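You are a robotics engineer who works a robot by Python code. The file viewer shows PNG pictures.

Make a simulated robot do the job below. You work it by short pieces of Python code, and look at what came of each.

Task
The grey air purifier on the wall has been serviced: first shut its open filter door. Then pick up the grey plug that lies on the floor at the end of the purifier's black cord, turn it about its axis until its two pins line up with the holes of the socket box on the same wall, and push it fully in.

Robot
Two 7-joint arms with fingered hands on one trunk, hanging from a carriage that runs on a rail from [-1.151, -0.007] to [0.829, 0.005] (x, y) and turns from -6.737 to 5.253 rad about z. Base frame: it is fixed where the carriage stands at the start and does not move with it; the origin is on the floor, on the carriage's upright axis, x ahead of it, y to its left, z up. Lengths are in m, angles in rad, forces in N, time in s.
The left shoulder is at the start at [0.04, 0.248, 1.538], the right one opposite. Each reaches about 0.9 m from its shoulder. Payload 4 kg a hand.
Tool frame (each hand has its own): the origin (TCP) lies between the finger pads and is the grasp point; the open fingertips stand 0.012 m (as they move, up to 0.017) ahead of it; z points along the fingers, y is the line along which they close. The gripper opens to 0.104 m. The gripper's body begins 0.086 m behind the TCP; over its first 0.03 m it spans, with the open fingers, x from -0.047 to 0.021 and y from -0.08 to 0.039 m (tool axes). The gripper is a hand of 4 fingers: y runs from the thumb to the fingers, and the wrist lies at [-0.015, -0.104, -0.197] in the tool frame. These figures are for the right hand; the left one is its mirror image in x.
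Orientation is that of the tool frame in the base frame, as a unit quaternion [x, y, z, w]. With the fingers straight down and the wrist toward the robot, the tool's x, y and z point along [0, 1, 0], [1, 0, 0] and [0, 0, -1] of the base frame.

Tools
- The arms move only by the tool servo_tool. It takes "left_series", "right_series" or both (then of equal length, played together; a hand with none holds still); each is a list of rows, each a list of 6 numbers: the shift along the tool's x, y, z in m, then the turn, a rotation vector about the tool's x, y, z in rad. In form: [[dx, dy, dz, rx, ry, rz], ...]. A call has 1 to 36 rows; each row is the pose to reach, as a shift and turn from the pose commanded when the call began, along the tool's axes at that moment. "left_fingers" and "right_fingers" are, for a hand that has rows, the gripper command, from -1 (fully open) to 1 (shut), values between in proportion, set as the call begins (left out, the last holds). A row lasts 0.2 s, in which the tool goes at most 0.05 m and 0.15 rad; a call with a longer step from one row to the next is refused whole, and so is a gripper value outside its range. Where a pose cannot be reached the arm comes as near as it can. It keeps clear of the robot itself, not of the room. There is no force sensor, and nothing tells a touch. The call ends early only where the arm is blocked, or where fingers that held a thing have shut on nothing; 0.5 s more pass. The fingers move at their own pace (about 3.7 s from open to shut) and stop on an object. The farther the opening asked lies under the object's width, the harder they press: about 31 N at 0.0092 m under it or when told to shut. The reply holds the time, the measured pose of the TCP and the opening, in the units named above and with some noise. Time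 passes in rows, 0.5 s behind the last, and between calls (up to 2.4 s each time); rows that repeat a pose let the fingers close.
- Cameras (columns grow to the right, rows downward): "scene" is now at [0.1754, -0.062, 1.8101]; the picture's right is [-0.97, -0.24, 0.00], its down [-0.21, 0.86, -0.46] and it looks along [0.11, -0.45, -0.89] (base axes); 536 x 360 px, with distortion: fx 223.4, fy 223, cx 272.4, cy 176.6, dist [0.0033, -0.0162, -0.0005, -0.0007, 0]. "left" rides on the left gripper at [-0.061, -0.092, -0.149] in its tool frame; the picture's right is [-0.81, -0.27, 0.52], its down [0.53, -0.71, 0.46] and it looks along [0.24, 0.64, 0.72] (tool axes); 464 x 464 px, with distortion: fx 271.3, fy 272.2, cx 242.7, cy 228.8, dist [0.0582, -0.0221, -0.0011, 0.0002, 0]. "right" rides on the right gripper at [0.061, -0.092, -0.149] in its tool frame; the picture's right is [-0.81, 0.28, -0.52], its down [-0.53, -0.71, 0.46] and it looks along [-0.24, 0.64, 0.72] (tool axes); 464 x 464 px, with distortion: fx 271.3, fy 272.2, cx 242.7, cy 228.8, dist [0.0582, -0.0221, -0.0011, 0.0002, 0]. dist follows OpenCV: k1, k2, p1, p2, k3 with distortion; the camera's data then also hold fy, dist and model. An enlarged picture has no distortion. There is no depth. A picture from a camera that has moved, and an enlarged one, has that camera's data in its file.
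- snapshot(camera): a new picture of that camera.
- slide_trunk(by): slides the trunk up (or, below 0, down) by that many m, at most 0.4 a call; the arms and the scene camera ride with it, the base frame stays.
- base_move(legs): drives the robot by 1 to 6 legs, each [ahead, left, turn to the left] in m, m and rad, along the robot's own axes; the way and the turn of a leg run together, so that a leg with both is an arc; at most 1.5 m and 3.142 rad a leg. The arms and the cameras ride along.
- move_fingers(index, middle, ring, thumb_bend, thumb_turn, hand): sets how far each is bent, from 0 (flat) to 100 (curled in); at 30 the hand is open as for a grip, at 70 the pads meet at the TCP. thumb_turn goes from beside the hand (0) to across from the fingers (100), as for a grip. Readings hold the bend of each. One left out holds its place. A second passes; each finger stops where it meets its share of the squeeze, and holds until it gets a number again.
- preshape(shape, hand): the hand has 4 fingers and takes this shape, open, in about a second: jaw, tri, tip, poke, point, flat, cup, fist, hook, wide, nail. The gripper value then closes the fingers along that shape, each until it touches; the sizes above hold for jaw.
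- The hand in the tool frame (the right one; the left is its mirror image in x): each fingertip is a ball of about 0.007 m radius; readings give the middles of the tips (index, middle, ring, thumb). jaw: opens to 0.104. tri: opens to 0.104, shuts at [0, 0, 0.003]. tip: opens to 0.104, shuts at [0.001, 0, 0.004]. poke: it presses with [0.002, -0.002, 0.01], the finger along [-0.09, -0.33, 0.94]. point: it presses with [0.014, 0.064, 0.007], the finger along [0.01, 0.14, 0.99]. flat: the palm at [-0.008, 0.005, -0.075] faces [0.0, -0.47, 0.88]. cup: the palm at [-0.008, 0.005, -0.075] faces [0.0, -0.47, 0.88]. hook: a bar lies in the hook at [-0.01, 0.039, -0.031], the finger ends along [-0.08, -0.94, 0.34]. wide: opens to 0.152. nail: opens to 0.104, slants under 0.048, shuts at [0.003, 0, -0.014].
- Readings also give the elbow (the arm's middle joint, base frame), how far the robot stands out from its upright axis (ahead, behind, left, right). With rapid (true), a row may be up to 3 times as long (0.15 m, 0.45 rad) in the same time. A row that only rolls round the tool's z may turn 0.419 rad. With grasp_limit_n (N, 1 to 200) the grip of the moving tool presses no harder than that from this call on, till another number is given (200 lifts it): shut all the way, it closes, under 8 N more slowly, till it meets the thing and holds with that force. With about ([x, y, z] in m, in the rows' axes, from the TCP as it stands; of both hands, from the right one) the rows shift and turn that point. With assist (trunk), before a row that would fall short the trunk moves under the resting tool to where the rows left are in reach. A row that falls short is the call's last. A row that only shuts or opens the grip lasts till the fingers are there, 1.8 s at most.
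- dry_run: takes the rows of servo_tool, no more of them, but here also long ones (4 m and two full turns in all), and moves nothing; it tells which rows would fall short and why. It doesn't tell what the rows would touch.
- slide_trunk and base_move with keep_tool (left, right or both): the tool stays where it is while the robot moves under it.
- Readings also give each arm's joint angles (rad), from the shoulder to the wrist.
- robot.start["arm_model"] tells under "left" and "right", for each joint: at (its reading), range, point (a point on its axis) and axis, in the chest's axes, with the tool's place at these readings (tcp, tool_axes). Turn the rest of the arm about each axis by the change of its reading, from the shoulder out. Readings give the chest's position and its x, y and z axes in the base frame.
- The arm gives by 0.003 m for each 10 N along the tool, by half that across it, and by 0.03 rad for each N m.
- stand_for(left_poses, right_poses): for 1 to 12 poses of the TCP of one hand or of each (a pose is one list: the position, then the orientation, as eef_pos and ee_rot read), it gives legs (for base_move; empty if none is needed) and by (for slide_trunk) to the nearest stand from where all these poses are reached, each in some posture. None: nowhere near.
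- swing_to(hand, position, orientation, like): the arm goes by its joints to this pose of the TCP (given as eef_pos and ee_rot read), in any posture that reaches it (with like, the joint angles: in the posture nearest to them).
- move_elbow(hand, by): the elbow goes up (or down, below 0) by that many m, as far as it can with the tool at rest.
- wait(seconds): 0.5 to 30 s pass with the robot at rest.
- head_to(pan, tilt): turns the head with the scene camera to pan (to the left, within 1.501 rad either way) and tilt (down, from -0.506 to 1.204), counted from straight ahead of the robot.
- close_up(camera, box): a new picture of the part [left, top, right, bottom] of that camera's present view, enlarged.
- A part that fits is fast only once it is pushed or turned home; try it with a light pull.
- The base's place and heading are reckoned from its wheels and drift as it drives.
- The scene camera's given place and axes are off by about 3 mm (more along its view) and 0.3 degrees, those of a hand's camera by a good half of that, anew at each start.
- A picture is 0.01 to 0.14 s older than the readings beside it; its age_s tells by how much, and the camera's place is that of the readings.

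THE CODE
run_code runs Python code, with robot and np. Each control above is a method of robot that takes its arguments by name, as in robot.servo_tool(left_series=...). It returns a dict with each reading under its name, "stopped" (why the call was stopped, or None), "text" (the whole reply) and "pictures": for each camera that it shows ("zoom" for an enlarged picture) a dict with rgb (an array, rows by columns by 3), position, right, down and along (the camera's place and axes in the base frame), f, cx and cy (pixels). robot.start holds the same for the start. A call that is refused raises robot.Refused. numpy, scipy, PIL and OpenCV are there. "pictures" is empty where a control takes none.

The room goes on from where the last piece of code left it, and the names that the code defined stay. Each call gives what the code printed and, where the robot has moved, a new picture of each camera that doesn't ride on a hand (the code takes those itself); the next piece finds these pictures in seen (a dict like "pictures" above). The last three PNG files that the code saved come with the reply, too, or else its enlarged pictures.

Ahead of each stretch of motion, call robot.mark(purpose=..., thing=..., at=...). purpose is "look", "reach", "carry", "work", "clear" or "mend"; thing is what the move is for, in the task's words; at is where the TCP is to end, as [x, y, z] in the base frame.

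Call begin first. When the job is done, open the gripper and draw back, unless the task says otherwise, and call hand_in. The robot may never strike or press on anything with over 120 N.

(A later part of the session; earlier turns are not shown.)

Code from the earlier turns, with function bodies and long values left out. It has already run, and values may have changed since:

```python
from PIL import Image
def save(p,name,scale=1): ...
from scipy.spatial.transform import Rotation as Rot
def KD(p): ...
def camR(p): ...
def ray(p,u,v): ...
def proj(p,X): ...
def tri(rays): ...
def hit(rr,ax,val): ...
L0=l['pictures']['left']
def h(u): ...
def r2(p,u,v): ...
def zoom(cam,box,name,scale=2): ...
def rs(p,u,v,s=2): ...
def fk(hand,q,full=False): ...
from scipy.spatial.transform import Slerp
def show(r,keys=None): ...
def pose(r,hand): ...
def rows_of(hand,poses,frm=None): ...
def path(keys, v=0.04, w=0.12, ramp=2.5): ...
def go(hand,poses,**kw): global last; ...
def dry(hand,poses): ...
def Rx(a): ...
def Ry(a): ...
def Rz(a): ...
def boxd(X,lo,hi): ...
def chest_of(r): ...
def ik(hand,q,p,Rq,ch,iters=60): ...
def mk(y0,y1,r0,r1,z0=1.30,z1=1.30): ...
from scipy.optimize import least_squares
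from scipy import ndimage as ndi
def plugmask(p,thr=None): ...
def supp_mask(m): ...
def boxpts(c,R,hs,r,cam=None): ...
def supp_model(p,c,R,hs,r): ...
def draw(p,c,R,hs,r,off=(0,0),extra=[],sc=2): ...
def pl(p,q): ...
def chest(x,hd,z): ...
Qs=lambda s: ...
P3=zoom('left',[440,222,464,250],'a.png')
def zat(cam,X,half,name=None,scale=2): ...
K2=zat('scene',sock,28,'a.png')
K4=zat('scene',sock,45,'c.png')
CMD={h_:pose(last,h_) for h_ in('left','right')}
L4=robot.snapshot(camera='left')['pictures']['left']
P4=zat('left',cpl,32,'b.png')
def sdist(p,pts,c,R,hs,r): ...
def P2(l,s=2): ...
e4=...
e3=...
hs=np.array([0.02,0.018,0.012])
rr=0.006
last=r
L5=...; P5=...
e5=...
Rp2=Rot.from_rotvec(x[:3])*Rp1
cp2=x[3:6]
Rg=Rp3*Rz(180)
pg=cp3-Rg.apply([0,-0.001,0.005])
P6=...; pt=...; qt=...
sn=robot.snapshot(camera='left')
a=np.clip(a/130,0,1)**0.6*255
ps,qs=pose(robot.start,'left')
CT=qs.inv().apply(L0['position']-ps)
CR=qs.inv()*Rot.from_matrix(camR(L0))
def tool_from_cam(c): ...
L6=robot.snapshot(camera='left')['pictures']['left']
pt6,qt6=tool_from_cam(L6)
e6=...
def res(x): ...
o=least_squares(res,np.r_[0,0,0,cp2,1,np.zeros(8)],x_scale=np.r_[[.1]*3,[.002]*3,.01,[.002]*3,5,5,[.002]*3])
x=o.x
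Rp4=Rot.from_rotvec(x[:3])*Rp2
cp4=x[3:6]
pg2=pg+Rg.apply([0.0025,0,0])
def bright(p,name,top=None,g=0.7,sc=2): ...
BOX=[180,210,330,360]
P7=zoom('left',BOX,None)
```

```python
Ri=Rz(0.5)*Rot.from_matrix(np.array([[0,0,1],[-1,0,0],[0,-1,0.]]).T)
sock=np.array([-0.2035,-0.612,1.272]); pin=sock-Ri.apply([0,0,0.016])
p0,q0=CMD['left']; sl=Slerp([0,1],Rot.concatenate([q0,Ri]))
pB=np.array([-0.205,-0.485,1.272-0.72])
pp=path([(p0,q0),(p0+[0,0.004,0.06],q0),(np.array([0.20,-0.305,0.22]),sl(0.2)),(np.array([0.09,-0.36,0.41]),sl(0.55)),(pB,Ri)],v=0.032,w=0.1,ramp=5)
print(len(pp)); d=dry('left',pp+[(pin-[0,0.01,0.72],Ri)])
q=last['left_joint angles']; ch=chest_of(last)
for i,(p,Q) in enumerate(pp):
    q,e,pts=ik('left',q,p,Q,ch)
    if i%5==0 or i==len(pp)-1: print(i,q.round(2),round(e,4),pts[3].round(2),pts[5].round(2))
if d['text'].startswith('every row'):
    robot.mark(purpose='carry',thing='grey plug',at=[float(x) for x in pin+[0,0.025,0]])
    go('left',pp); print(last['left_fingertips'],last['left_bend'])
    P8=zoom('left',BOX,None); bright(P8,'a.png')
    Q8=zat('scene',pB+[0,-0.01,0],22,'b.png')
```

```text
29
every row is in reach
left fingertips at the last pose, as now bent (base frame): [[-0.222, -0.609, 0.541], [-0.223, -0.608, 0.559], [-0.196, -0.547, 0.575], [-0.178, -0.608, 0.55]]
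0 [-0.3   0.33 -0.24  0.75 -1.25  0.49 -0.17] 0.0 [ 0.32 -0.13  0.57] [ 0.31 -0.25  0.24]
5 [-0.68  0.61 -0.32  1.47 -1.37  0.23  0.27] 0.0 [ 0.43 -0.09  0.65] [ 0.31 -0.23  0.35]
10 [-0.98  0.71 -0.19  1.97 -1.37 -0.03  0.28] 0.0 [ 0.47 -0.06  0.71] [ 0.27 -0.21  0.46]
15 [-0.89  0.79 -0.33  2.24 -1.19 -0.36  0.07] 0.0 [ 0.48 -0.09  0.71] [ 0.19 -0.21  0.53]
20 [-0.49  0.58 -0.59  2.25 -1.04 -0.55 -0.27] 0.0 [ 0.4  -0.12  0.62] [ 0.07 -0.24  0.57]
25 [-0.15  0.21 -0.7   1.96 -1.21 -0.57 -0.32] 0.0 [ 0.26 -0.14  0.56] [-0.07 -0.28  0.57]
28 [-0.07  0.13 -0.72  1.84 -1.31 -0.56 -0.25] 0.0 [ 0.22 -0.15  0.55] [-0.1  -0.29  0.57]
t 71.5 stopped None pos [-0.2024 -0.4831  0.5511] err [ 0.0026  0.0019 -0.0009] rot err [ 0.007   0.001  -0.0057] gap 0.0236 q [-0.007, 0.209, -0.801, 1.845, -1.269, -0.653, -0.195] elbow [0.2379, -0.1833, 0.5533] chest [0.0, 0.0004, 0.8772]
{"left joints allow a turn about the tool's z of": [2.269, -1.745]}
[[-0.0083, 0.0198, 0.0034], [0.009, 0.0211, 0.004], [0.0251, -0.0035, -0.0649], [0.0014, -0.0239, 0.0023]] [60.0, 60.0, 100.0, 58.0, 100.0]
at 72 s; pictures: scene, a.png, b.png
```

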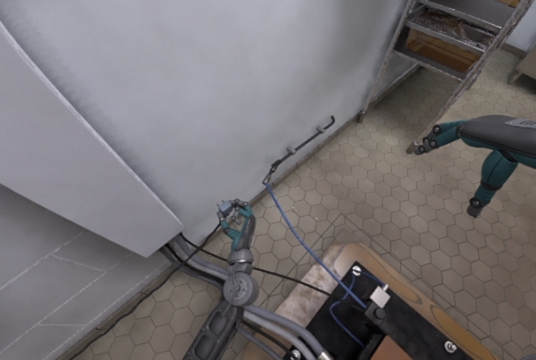

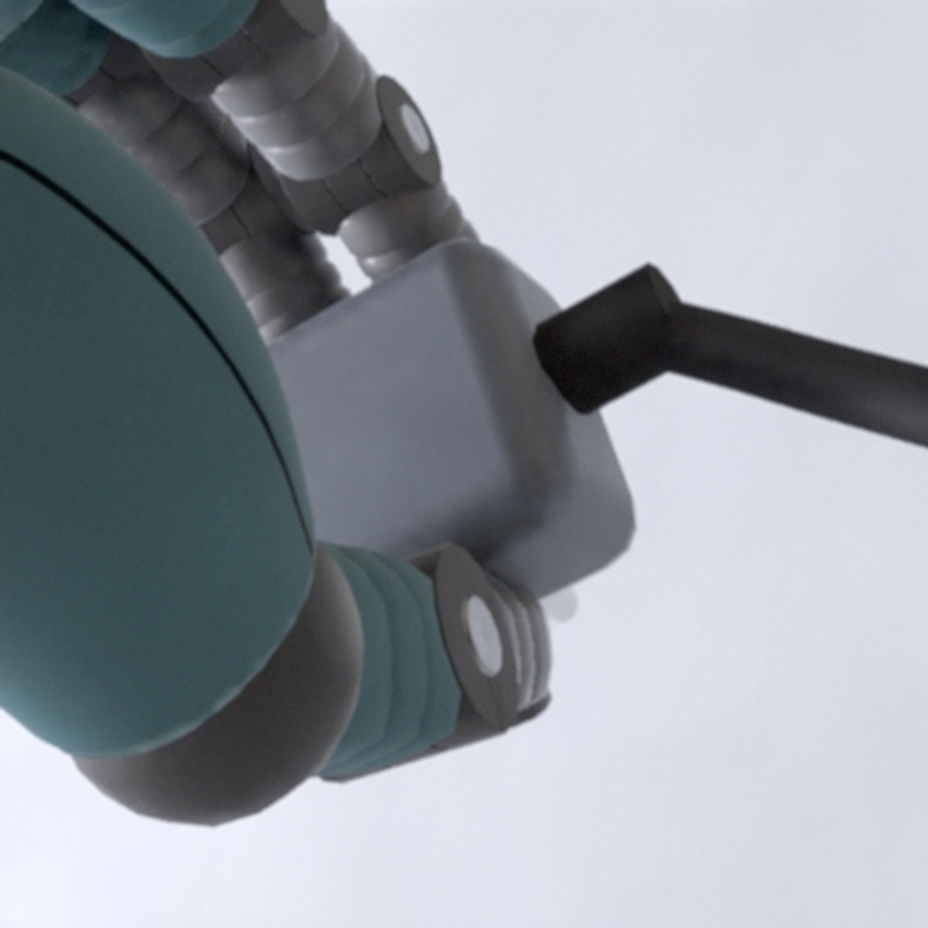

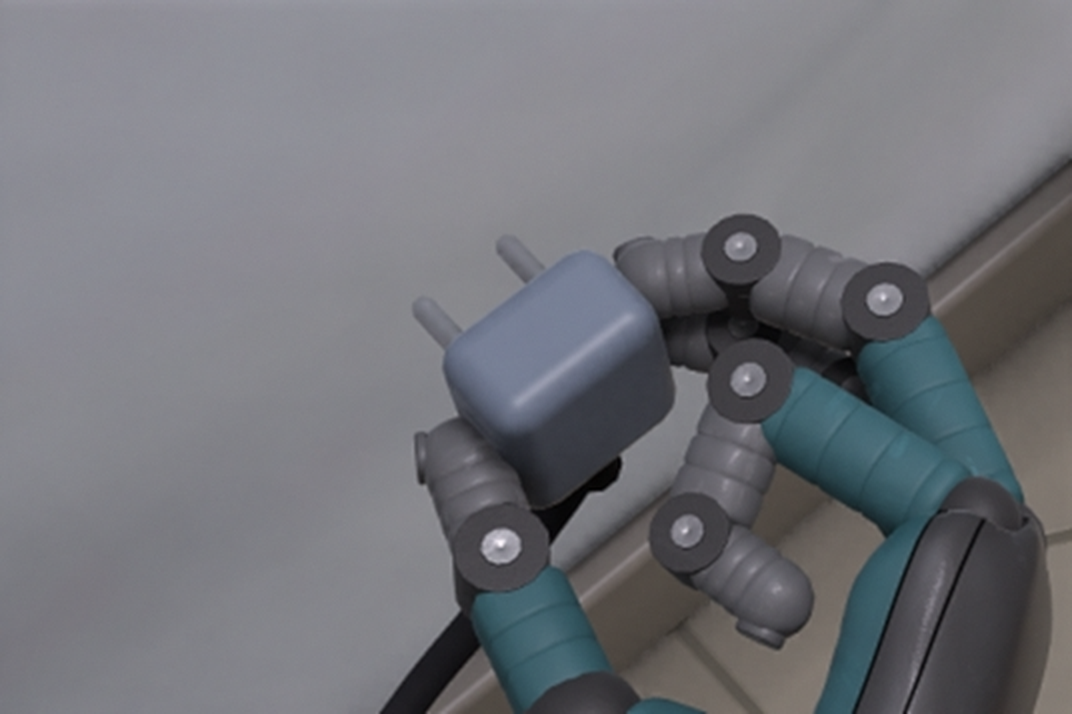

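```python
S8=seen['scene']; W8=zoom('scene',[40,80,420,335],None)
r=robot.slide_trunk(by=0.4); print(r['stopped'],r['time_s'],r['left_eef_pos'],r['left_fingertips'])
if r['stopped'] is None:
    r=robot.slide_trunk(by=0.32); show(r)
last=r
L9=robot.snapshot(camera='left')['pictures']['left']; save(L9,'a.png',2)
pt,qt=pose(last,'left')
Q9=zat('scene',(pt+sock)/2,38,'b.png')
P9=zoom('left',[190,220,390,420],None); bright(P9,'c.png',g=1)
```

```text
None 78.6 [-0.2021, -0.4843, 0.9505] [[-0.0083, 0.0198, 0.0034], [0.0088, 0.0193, 0.0037], [0.0251, -0.0035, -0.0649], [-0.0006, -0.0246, 0.0027]]
stopped: None
time_s: 83.1
left_eef_pos: [-0.2024, -0.4838, 1.2702]
left_ee_rot: [0.501, -0.498, 0.502, 0.499]
left_finger_gap: 0.0236
left_shape: tri
left_bend: [60.0, 60.0, 100.0, 56.0, 100.0]
left_fingertips: [[-0.0083, 0.0198, 0.0034], [0.0088, 0.0193, 0.0037], [0.0251, -0.0035, -0.0649], [-0.0006, -0.0246, 0.0027]]
left_joint angles: [-0.007, 0.209, -0.803, 1.841, -1.285, -0.656, -0.185]
left_elbow: [0.2381, -0.1843, 1.2772]
right_eef_pos: [-0.4368, -0.1416, 1.5855]
right_ee_rot: [0.974, -0.227, 0.0, -0.001]
right_finger_gap: 0.1039
right_shape: jaw
right_bend: [30.0, 30.0, 30.0, 30.0, 97.0]
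right_fingertips: [[0.0061, 0.0582, 0.0029], [-0.0108, 0.0588, 0.004], [-0.0276, 0.0591, -0.0007], [0.0005, -0.0589, 0.0018]]
right_joint angles: [0.909, 2.243, -0.302, 2.501, 2.012, -1.084, 0.625]
right_elbow: [-0.4106, 0.3095, 1.741]
trunk travel left (down, up): [-0.72, 0.043]
robot x, y, heading: [-0.0, 0.0006, -2.026]
stands out: [0.546, 0.173, 0.364, 0.591]
chest position: [0.0006, 0.0006, 1.5979]
chest axes: [[-0.4396, -0.8982, -0.0001], [0.8982, -0.4396, 0.0001], [-0.0001, -0.0001, 1.0]]
head pan, tilt: [-0.3, 1.002]
at 83 s; pictures: scene, a.png, b.png, c.png
```

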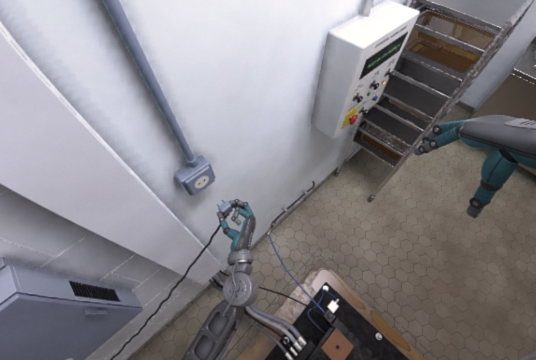

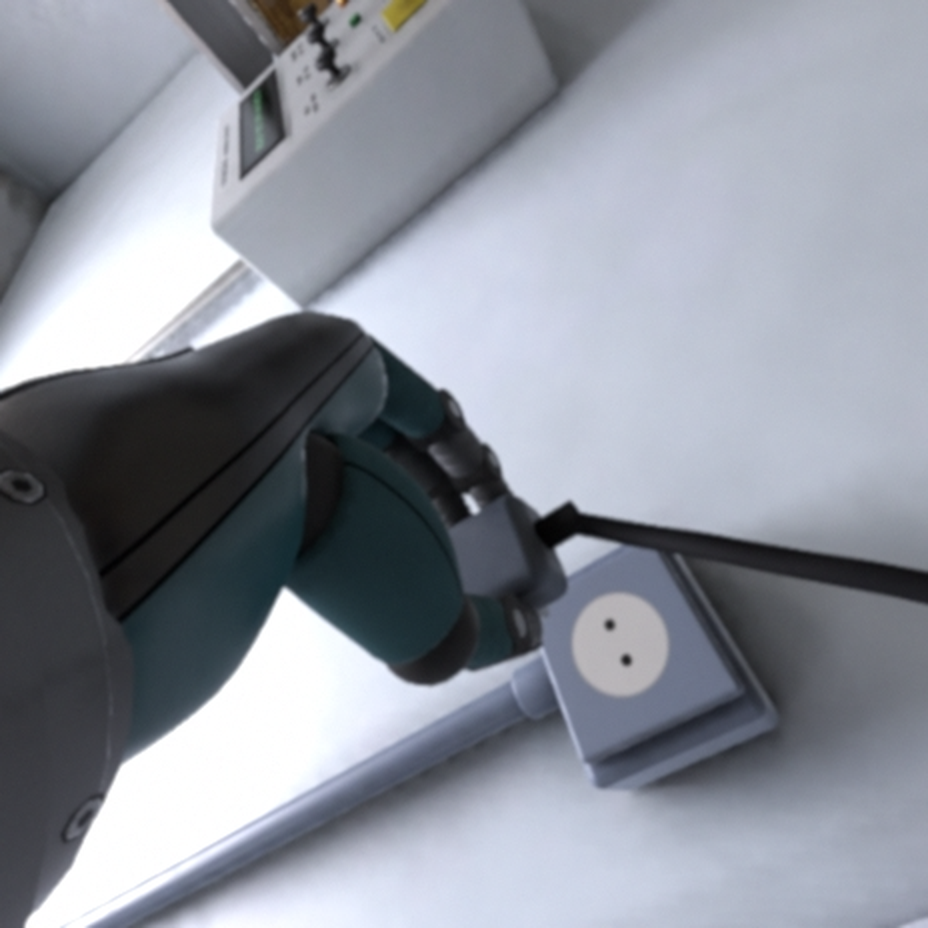

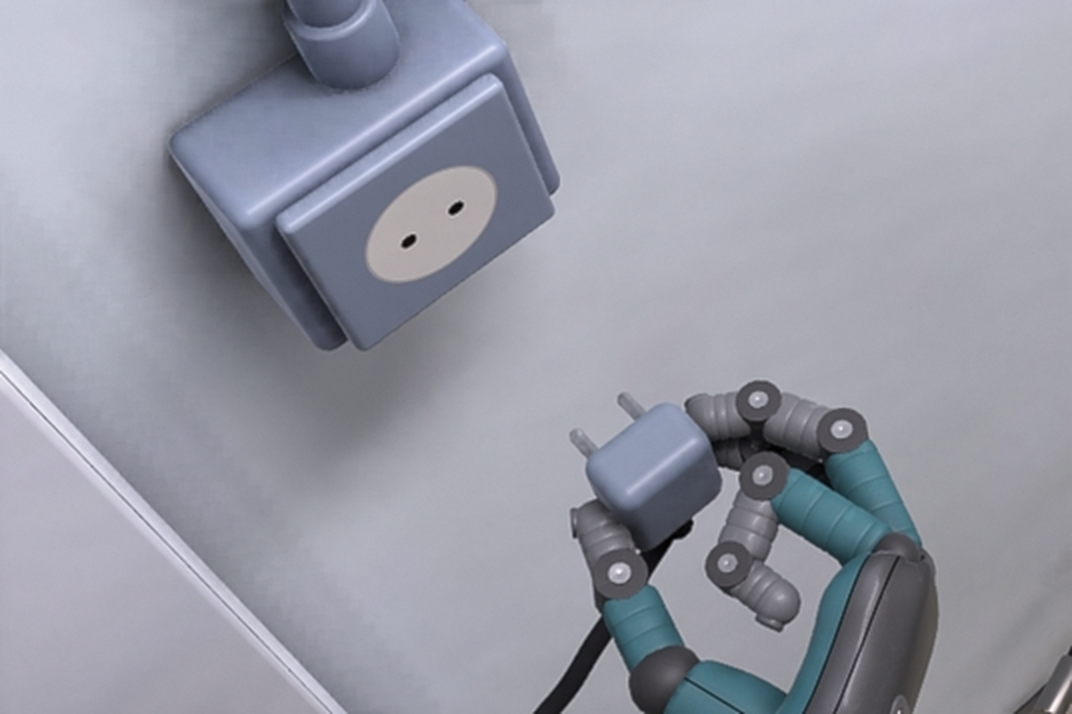

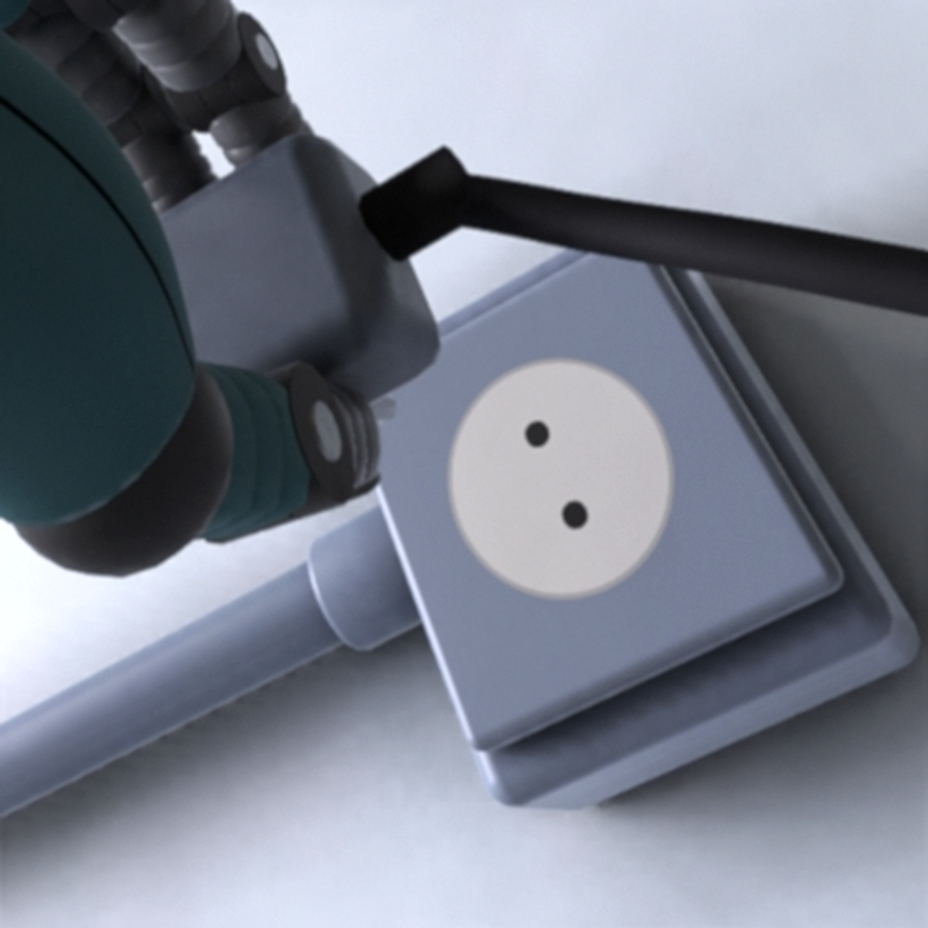

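```python
Q9p=zat('scene',pt+[0,-0.012,0],15,None); bright(Q9p,'a.png',g=1)
P9p=zoom('left',[215,230,305,320],None); bright(P9p,'b.png',g=0.8)
Q9s=zat('scene',sock,20,None)
P9s=zat('left',sock,50,None)
R9=robot.snapshot(camera='right')['pictures']['right']; save(R9,'c.png',2); print(proj(R9,[pt,sock]))
R9s=zat('right',sock,35,None)
```

```text
[[ -5.2335 130.6011]
 [ 16.7678  80.2257]]
at 83 s; pictures: a.png, b.png, c.png
```

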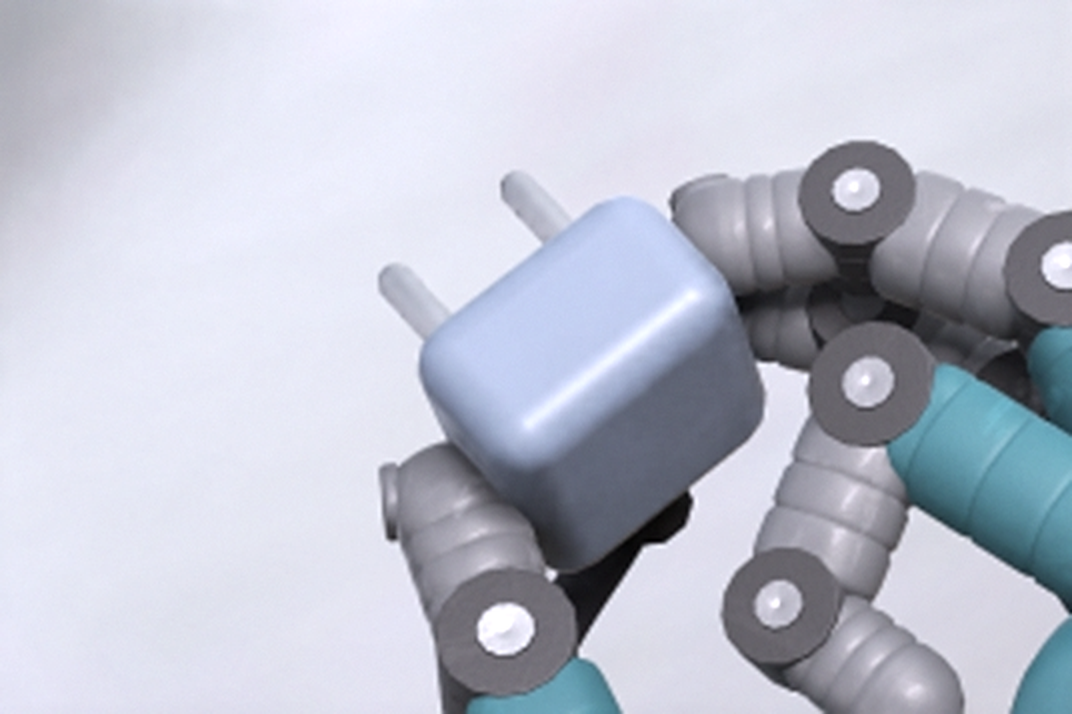

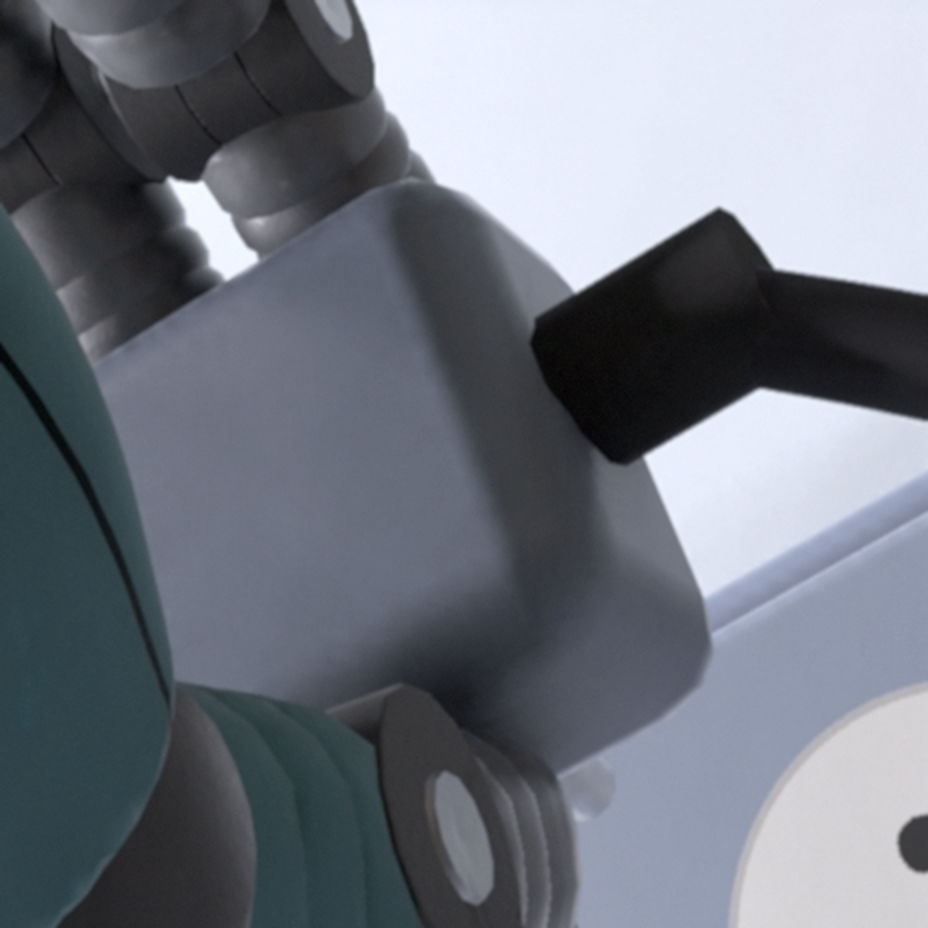

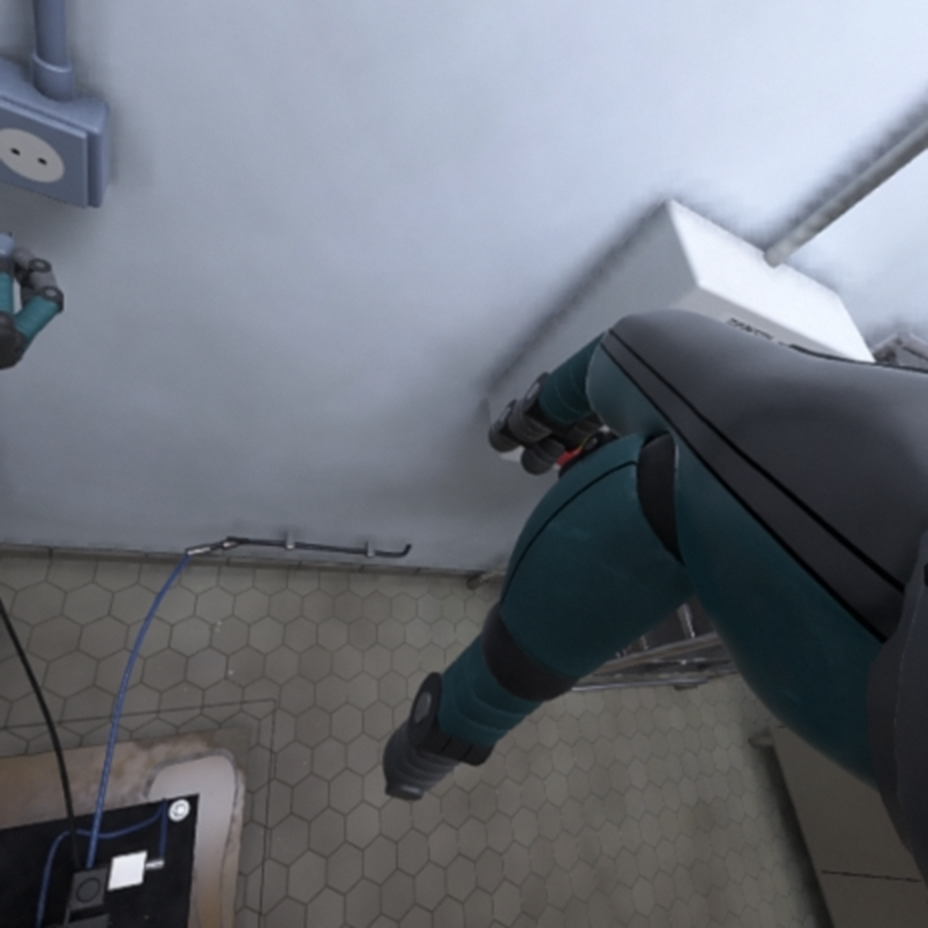

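```python
def holes(p,guess):
    g=p['rgb'].astype(float).mean(2); out=[]
    U=proj(p,guess); sp=np.linalg.norm(U[0]-U[1]); c=U.mean(0)
    vv,uu=np.mgrid[:g.shape[0],:g.shape[1]]; near=np.hypot(uu-c[0],vv-c[1])<1.3*sp
    lo=g[near].min(); hi=np.percentile(g[near],75); lab,n=ndi.label((g<(lo+hi)/2)&near)
    for i in range(1,n+1):
        m=lab==i
        if 0.015*sp*sp<m.sum()<0.12*sp*sp and g[m].min()<lo+0.15*(hi-lo): out.append([uu[m].mean(),vv[m].mean()])
    out=np.array(out); assert len(out)==2,out
    return out if (out[0]-out[1])@(U[0]-U[1])>0 else out[::-1]
gs=[sock+[0.0095,0,0],sock-[0.0095,0,0]]
hQ=holes(Q9s,gs); hP=holes(P9s,gs); hR=holes(R9s,gs); hK2=holes(K2,gs); hK4=holes(K4,gs)
for i in(0,1): print('hole',i,tri([ray(Q9s,*hQ[i]),ray(P9s,*hP[i])]),tri([ray(R9s,*hR[i]),ray(P9s,*hP[i])]),tri([ray(Q9s,*hQ[i]),ray(K4,*hK4[i])]))
print('pin',tri([rs(Q9p,395,281),rs(P9p,586,791)]))
eQ=P2([(419,366),(424,346),(445,324),(500,279),(570,226),(600,204),(624,196),(650,203),(680,233),(722,277),(740,310),(755,360),(764,400),(760,430),(735,457),(690,491),(640,530),(600,559),(570,570),(445,437),(428,398)])
eP=P2([(100,363),(160,323),(240,272),(330,219),(375,190),(415,179),(462,193),(510,232),(555,270),(650,470),(680,540),(705,610),(711,645),(700,683),(665,716),(610,748),(565,773)])
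tipQ=P2([(395,281),(517,188)]); axQ=P2([(433,326),(556,232)]); tipP=P2([(586,791)])
def lined(p,U,A,B):
    a,b=proj(p,[A,B]); d=(b-a)/np.linalg.norm(b-a); return (U-a)@np.array([-d[1],d[0]])
pt9,qt9=tool_from_cam(L9); print('tool',pt9,pt,np.degrees((qt9*Ri.inv()).as_rotvec()))
def model(x):
    R=qt9*Rot.from_rotvec(x[:3]); c=pt9+qt9.apply(x[3:6]); return R,c,x[6:9],x[9],x[10],x[11:14],x[14:17],Rot.from_euler('zy',x[17:19])
def res(x):
    R,c,h3,r,Lp,dS,sc,Rs=model(x); sp=x[19]
    tips=c+R.apply([[0,-sp,Lp],[0,sp,Lp]]); roots=c+R.apply([[0,-sp,0.012],[0,sp,0.012]]); hl=sc+Rs.apply([[sp,0,0],[-sp,0,0]])
    return np.concatenate([sdist(Q9p,eQ,c+dS,R,h3,r),sdist(P9p,eP,c,R,h3,r),2*(proj(Q9p,tips+dS)-tipQ).ravel(),(proj(P9p,tips[:1])-tipP).ravel(),[2*lined(Q9p,axQ[i],tips[i]+dS,roots[i]+dS) for i in(0,1)],
      3*(proj(Q9s,hl+dS)-hQ).ravel(),3*(proj(P9s,hl)-hP).ravel(),dS/0.005,[(x[17]-0.008)/0.02,x[18]/0.02,(sp-0.0095)/0.0001]])
x0=np.r_[0,0,0,0.001,-0.002,0.004,hs,rr,0.028,0,0,0,sock,0,0,0.0095]
o=least_squares(res,x0,x_scale=np.r_[[.05]*3,[.001]*14,.05,.05,.001]); x=o.x; X9=x
sd=np.sqrt(np.diag(np.linalg.inv(o.jac.T@o.jac)))*0.6
print('rot deg',np.degrees(x[:3]),np.degrees(sd[:3]),'c',x[3:6],sd[3:6],'hs',x[6:11],'dS',x[11:14],'sock',x[14:17],'yaw/roll',np.degrees(x[17:19]),np.degrees(sd[17:19]),x[19]); print(o.fun.round(1))
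R,c,h3,r,Lp,dS,sc,Rs=model(x); tips=c+R.apply([[0,-0.0095,Lp],[0,0.0095,Lp]]); print('tips',tips,'to go',sc-tips.mean(0))
Image.fromarray(draw(Q9p,c+dS,R,h3,r,extra=tips+dS)).save('a.png');Image.fromarray(draw(P9p,c,R,h3,r,extra=tips)).save('b.png')
save(Q9s,'c.png',2)
```

```text
hole 0 (array([-0.1952, -0.6125,  1.2729]), array([0.0018, 0.0018])) (array([-0.192 , -0.6123,  1.2735]), array([0.0015, 0.0015])) (array([-0.1969, -0.6149,  1.2688]), array([0.0006, 0.0006]))
hole 1 (array([-0.2142, -0.6127,  1.273 ]), array([0.0017, 0.0017])) (array([-0.2109, -0.6123,  1.2735]), array([0.0015, 0.0015])) (array([-0.2159, -0.6151,  1.2688]), array([0.0006, 0.0006]))
pin (array([-0.1941, -0.5164,  1.272 ]), array([0.0018, 0.0018]))
tool [-0.2013 -0.4822  1.2704] [-0.2024 -0.4838  1.2702] [-0.1669  0.004  -0.0514]
rot deg [ 0.2404 -0.5771  0.9788] [0.1263 0.1832 0.1738] c [0.0011 0.0004 0.0044] [0.0003 0.0004 0.0006] hs [0.0197 0.0177 0.0119 0.0059 0.029 ] dS [-0.0039 -0.0007 -0.0006] sock [-0.2027 -0.6119  1.2728] yaw/roll [0.5201 0.1025] [0.2807 0.1731] 0.009479633087946044
[-0.  -0.1 -0.5  0.5  0.1 -0.2  0.3  0.1 -0.3 -0.3  1.2  0.6 -0.9  0.4  1.4  0.6  0.1 -1.2 -2.1  0.2 -0.  -1.1  0.1  0.7 -0.4  0.2  0.8  0.2  0.
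 -0.2  0.   0.5 -1.   0.1  0.3 -0.8  0.1  0.4 -0.9  0.8 -0.7  0.2 -0.3 -1.2  1.2  1.1  0.2  0.   0.3 -0.2  0.1  0.3  0.  -0.  -0.8 -0.1 -0.1  0.1
  0.1 -0.2]
tips [[-0.1918 -0.5155  1.2715]
 [-0.2108 -0.5157  1.2712]] to go [-0.0013 -0.0963  0.0014]
at 83 s; pictures: a.png, b.png, c.png
```

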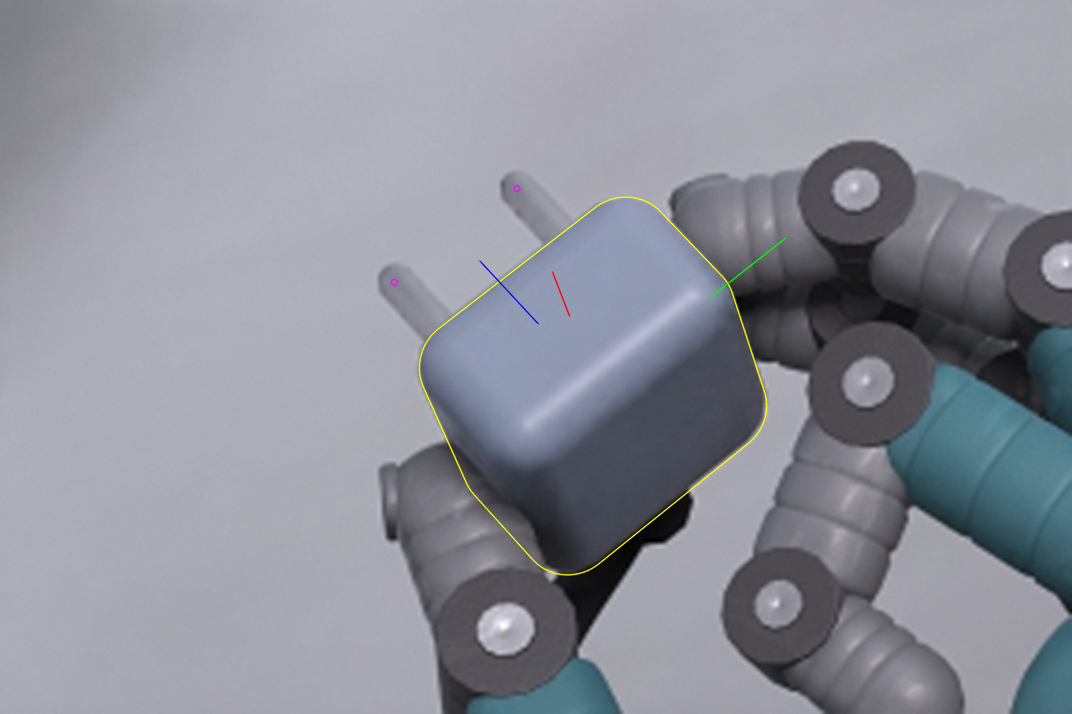

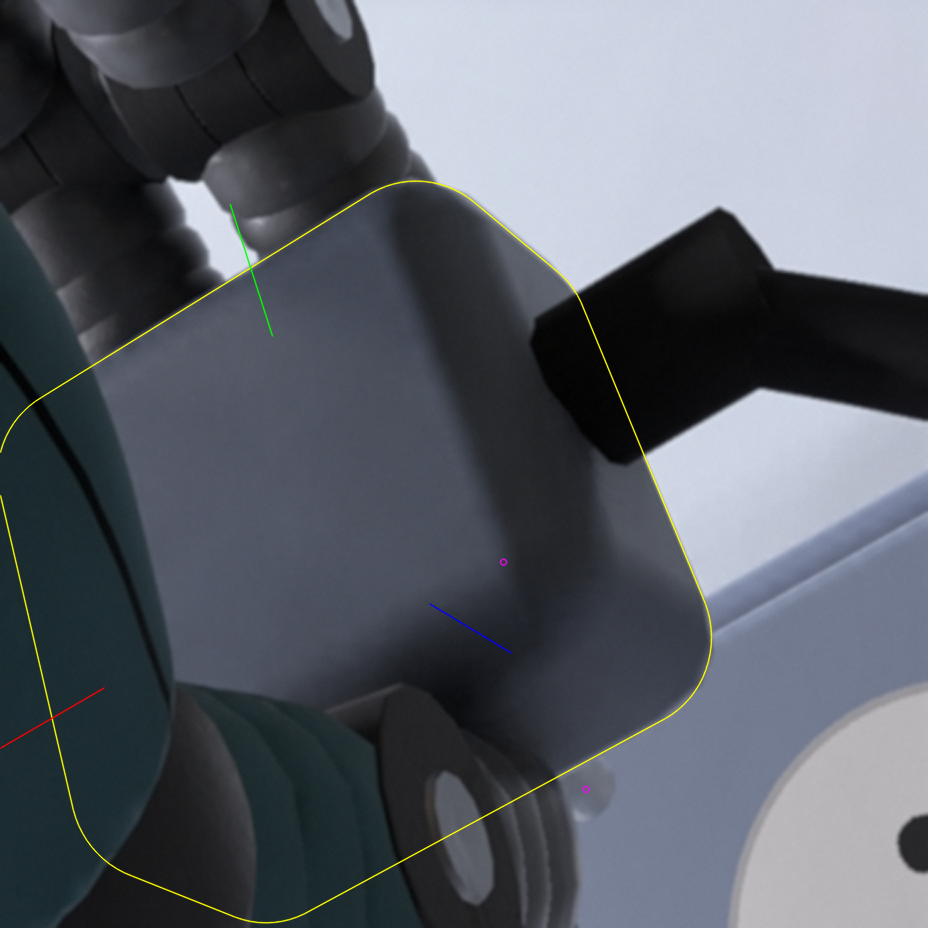

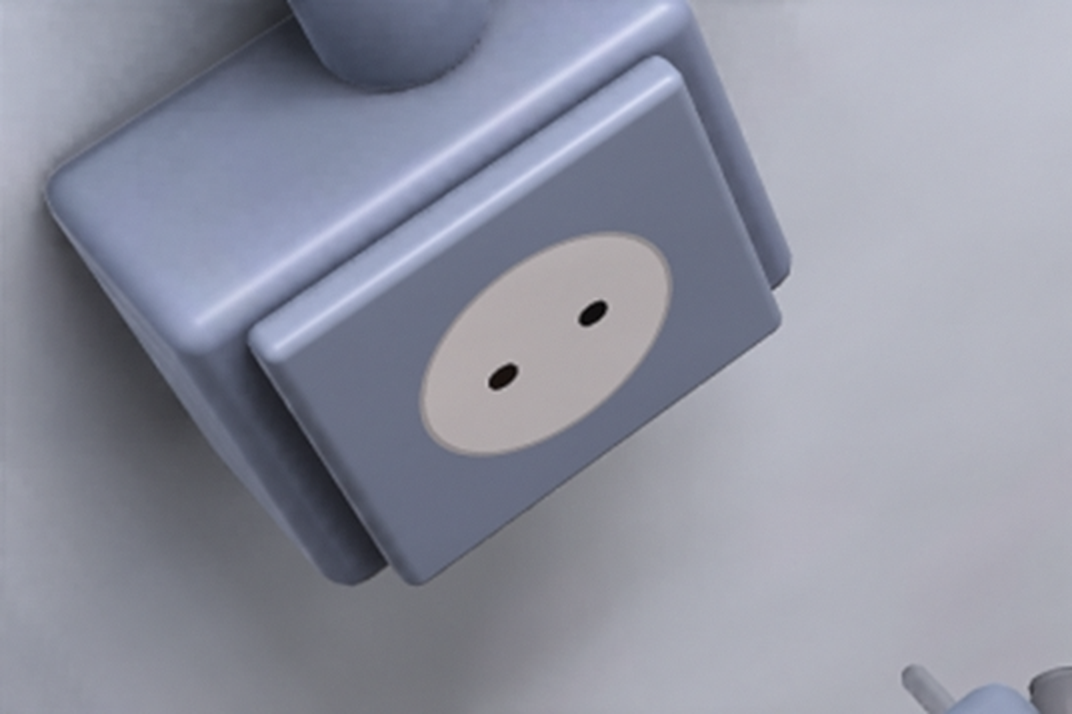

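```python
Rh=Rot.from_rotvec(X9[:3]); chand=X9[3:6].copy(); tiph=chand+Rh.apply([0,0,Lp])
Rplug=Rz(0.5)*Rot.from_matrix(np.array([[0,0,1],[-1,0,0],[0,-1,0.]]).T); Rt=Rplug*Rh.inv(); nin=Rplug.apply([0,0,1])
sock=sc.copy()
CMD['left']=(pt9,qt9)
tgt=sock-nin*0.014-Rt.apply(tiph)
robot.mark(purpose='carry',thing='grey plug',at=[float(v) for v in tgt])
go('left',path([CMD['left'],(tgt,Rt)],v=0.014,ramp=4)); print(last['left_fingertips'])
def look(tag=''):
    global La,Qa,Pa,Ra,pta,qta
    La=robot.snapshot(camera='left')['pictures']['left']; pta,qta=tool_from_cam(La)
    Qa=zat('scene',sock+[0,0.018,0],17,None); bright(Qa,'a.png',g=1)
    Pa=zoom('left',[220,240,310,330],None); bright(Pa,'b.png',g=1)
    print('tool by cam',pta,'rot',np.degrees((qta*Rt.inv()).as_rotvec()),'tip to go',sock-pta-qta.apply(tiph))
look()
```

```text
t 85.5 stopped None pos [-0.2032 -0.5664  1.2726] err [-0.0005 -0.0019  0.001 ] rot err [ 0.0022 -0.001   0.0035] gap 0.0236 q [0.129, 0.218, -0.71, 1.705, -1.21, -0.546, -0.131] elbow [0.2228, -0.2259, 1.282] chest [0.0006, 0.0005, 1.5979]
{"left joints allow a turn about the tool's z of": [3.316, 0.0]}
[[-0.0083, 0.0198, 0.0034], [0.0088, 0.0193, 0.0037], [0.0251, -0.0035, -0.0649], [-0.0006, -0.0246, 0.0027]]
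tool by cam [-0.203  -0.565   1.2731] rot [0.0235 0.0305 0.1897] tip to go [ 0.0004 -0.0135 -0.0015]
at 86 s; pictures: scene, a.png, b.png
```

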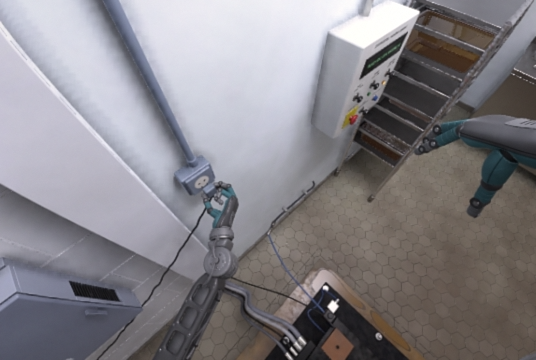

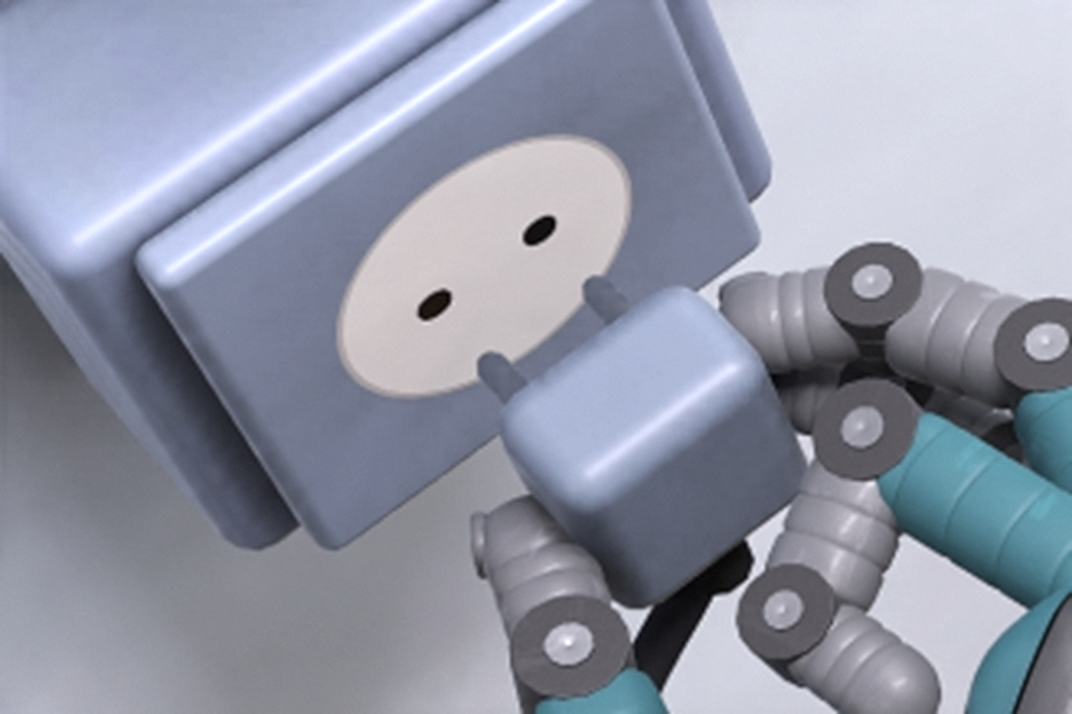

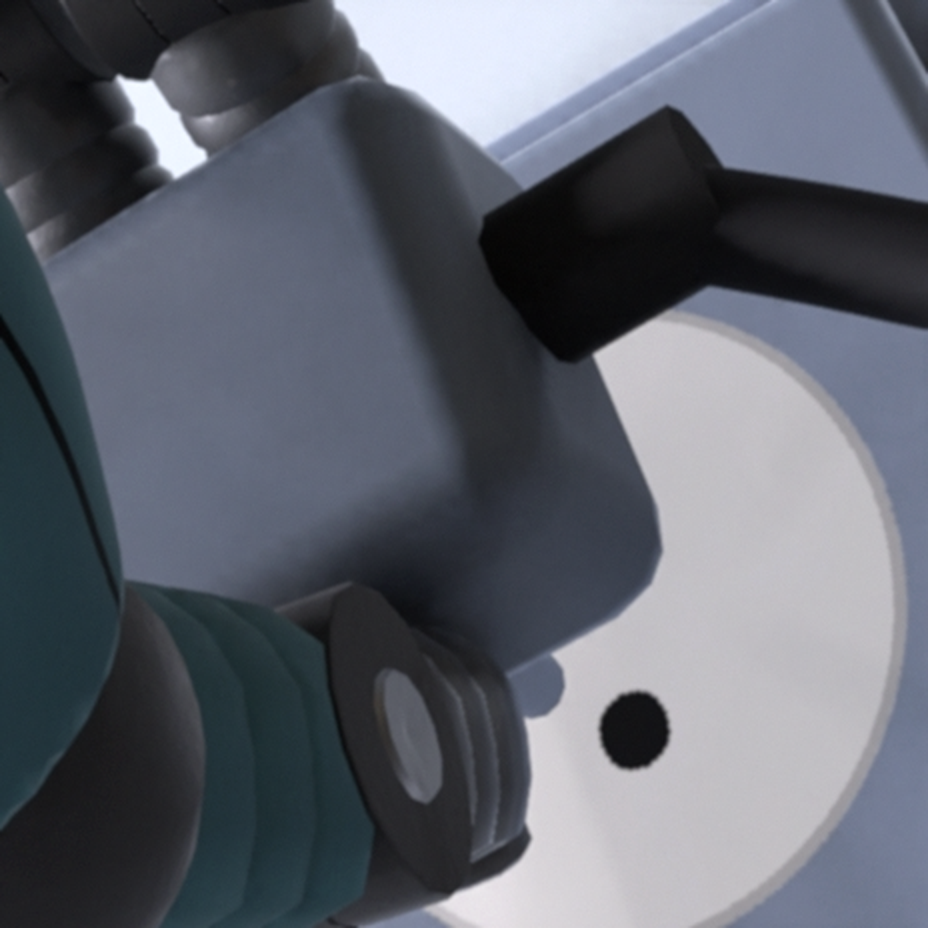

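```python
def rel(tQ,hQ_,tP,hP_):
    # offset hole - pin tip, each camera's own error cancels
    t0=pta+qta.apply(tiph); T=t0+Rplug.apply([[0,-0.0095,0],[0,0.0095,0]])
    def f(d):
        D=d[:3]+np.array([[0,0,d[3]],[0,0,-d[3]]])
        return np.r_[((proj(Qa,T+D+dS)-proj(Qa,T+dS))-(P2(hQ_)-P2(tQ))).ravel(),((proj(Pa,T[:1]+D[:1])-proj(Pa,T[:1]))-(P2([hP_])-P2([tP]))).ravel()]
    o=least_squares(f,np.zeros(4),x_scale=0.001); d=o.x
    print('offset mm (base)',d[:3]*1e3,'in plug axes',Rplug.inv().apply(d[:3])*1e3,'roll deg',np.degrees(d[3]/0.0095),'res',o.fun.round(2)); return d[:3]
dd=rel([(493,366),(598,290)],[(434.5,304.5),(539.5,230)],(533.5,685.5),(635,730))
im=Image.fromarray(Qa['rgb'].astype(np.uint8)).crop((200,100,330,210)).resize((1040,880),Image.BICUBIC); im.save('a.png')
```

```text
offset mm (base) [  0.1457 -15.495   -0.865 ] in plug axes [-0.865  -0.0104 15.4957] roll deg 0.021327232020207705 res [ 0.56 -0.1   0.35 -0.17  0.17  0.44]
at 86 s; pictures: a.png
```

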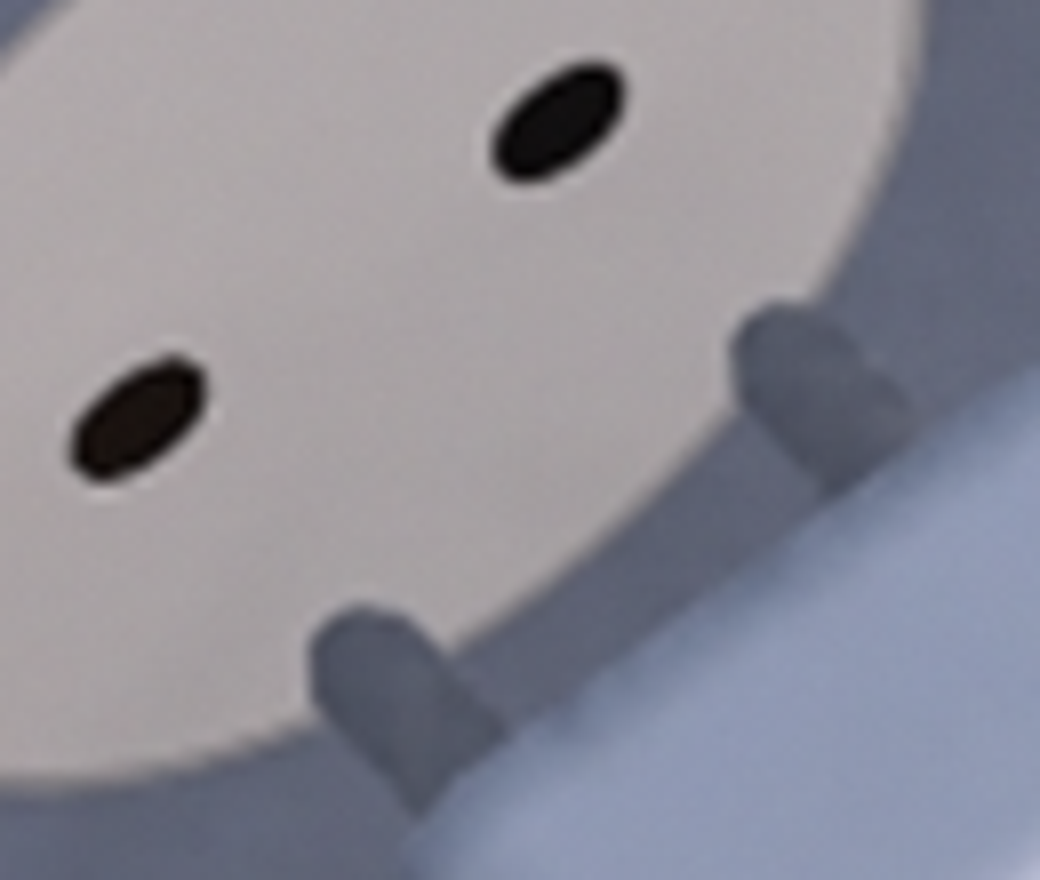

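```python
p,q=CMD['left']; phole=p+dd   # TCP command at which the pins' tip centres lie in the face
robot.mark(purpose='work',thing='grey plug',at=[float(v) for v in phole+nin*0.017])
go('left',[(phole-nin*0.012+[0,0,0.0004],q),(phole-nin*0.008,q),(phole-nin*0.0045,q),(phole-nin*0.0025,q)]); print(last['left_fingertips'])
look()
```

```text
t 87.5 stopped None pos [-0.2034 -0.5805  1.2724] err [-0.0008 -0.003   0.0017] rot err [0.0022 0.003  0.0034] gap 0.0227 q [0.154, 0.22, -0.696, 1.677, -1.201, -0.527, -0.12] elbow [0.22, -0.2321, 1.2857] chest [0.0006, 0.0006, 1.5979]
{"left joints allow a turn about the tool's z of": [3.491, 0.0]}
[[-0.0098, 0.0206, 0.0043], [0.0084, 0.0212, 0.0032], [0.0251, -0.0035, -0.0649], [-0.0006, -0.0246, 0.0027]]
tool by cam [-0.2022 -0.5801  1.2715] rot [0.0958 0.0429 0.2592] tip to go [-0.0005  0.0016  0.0001]
at 88 s; pictures: scene, a.png, b.png
```

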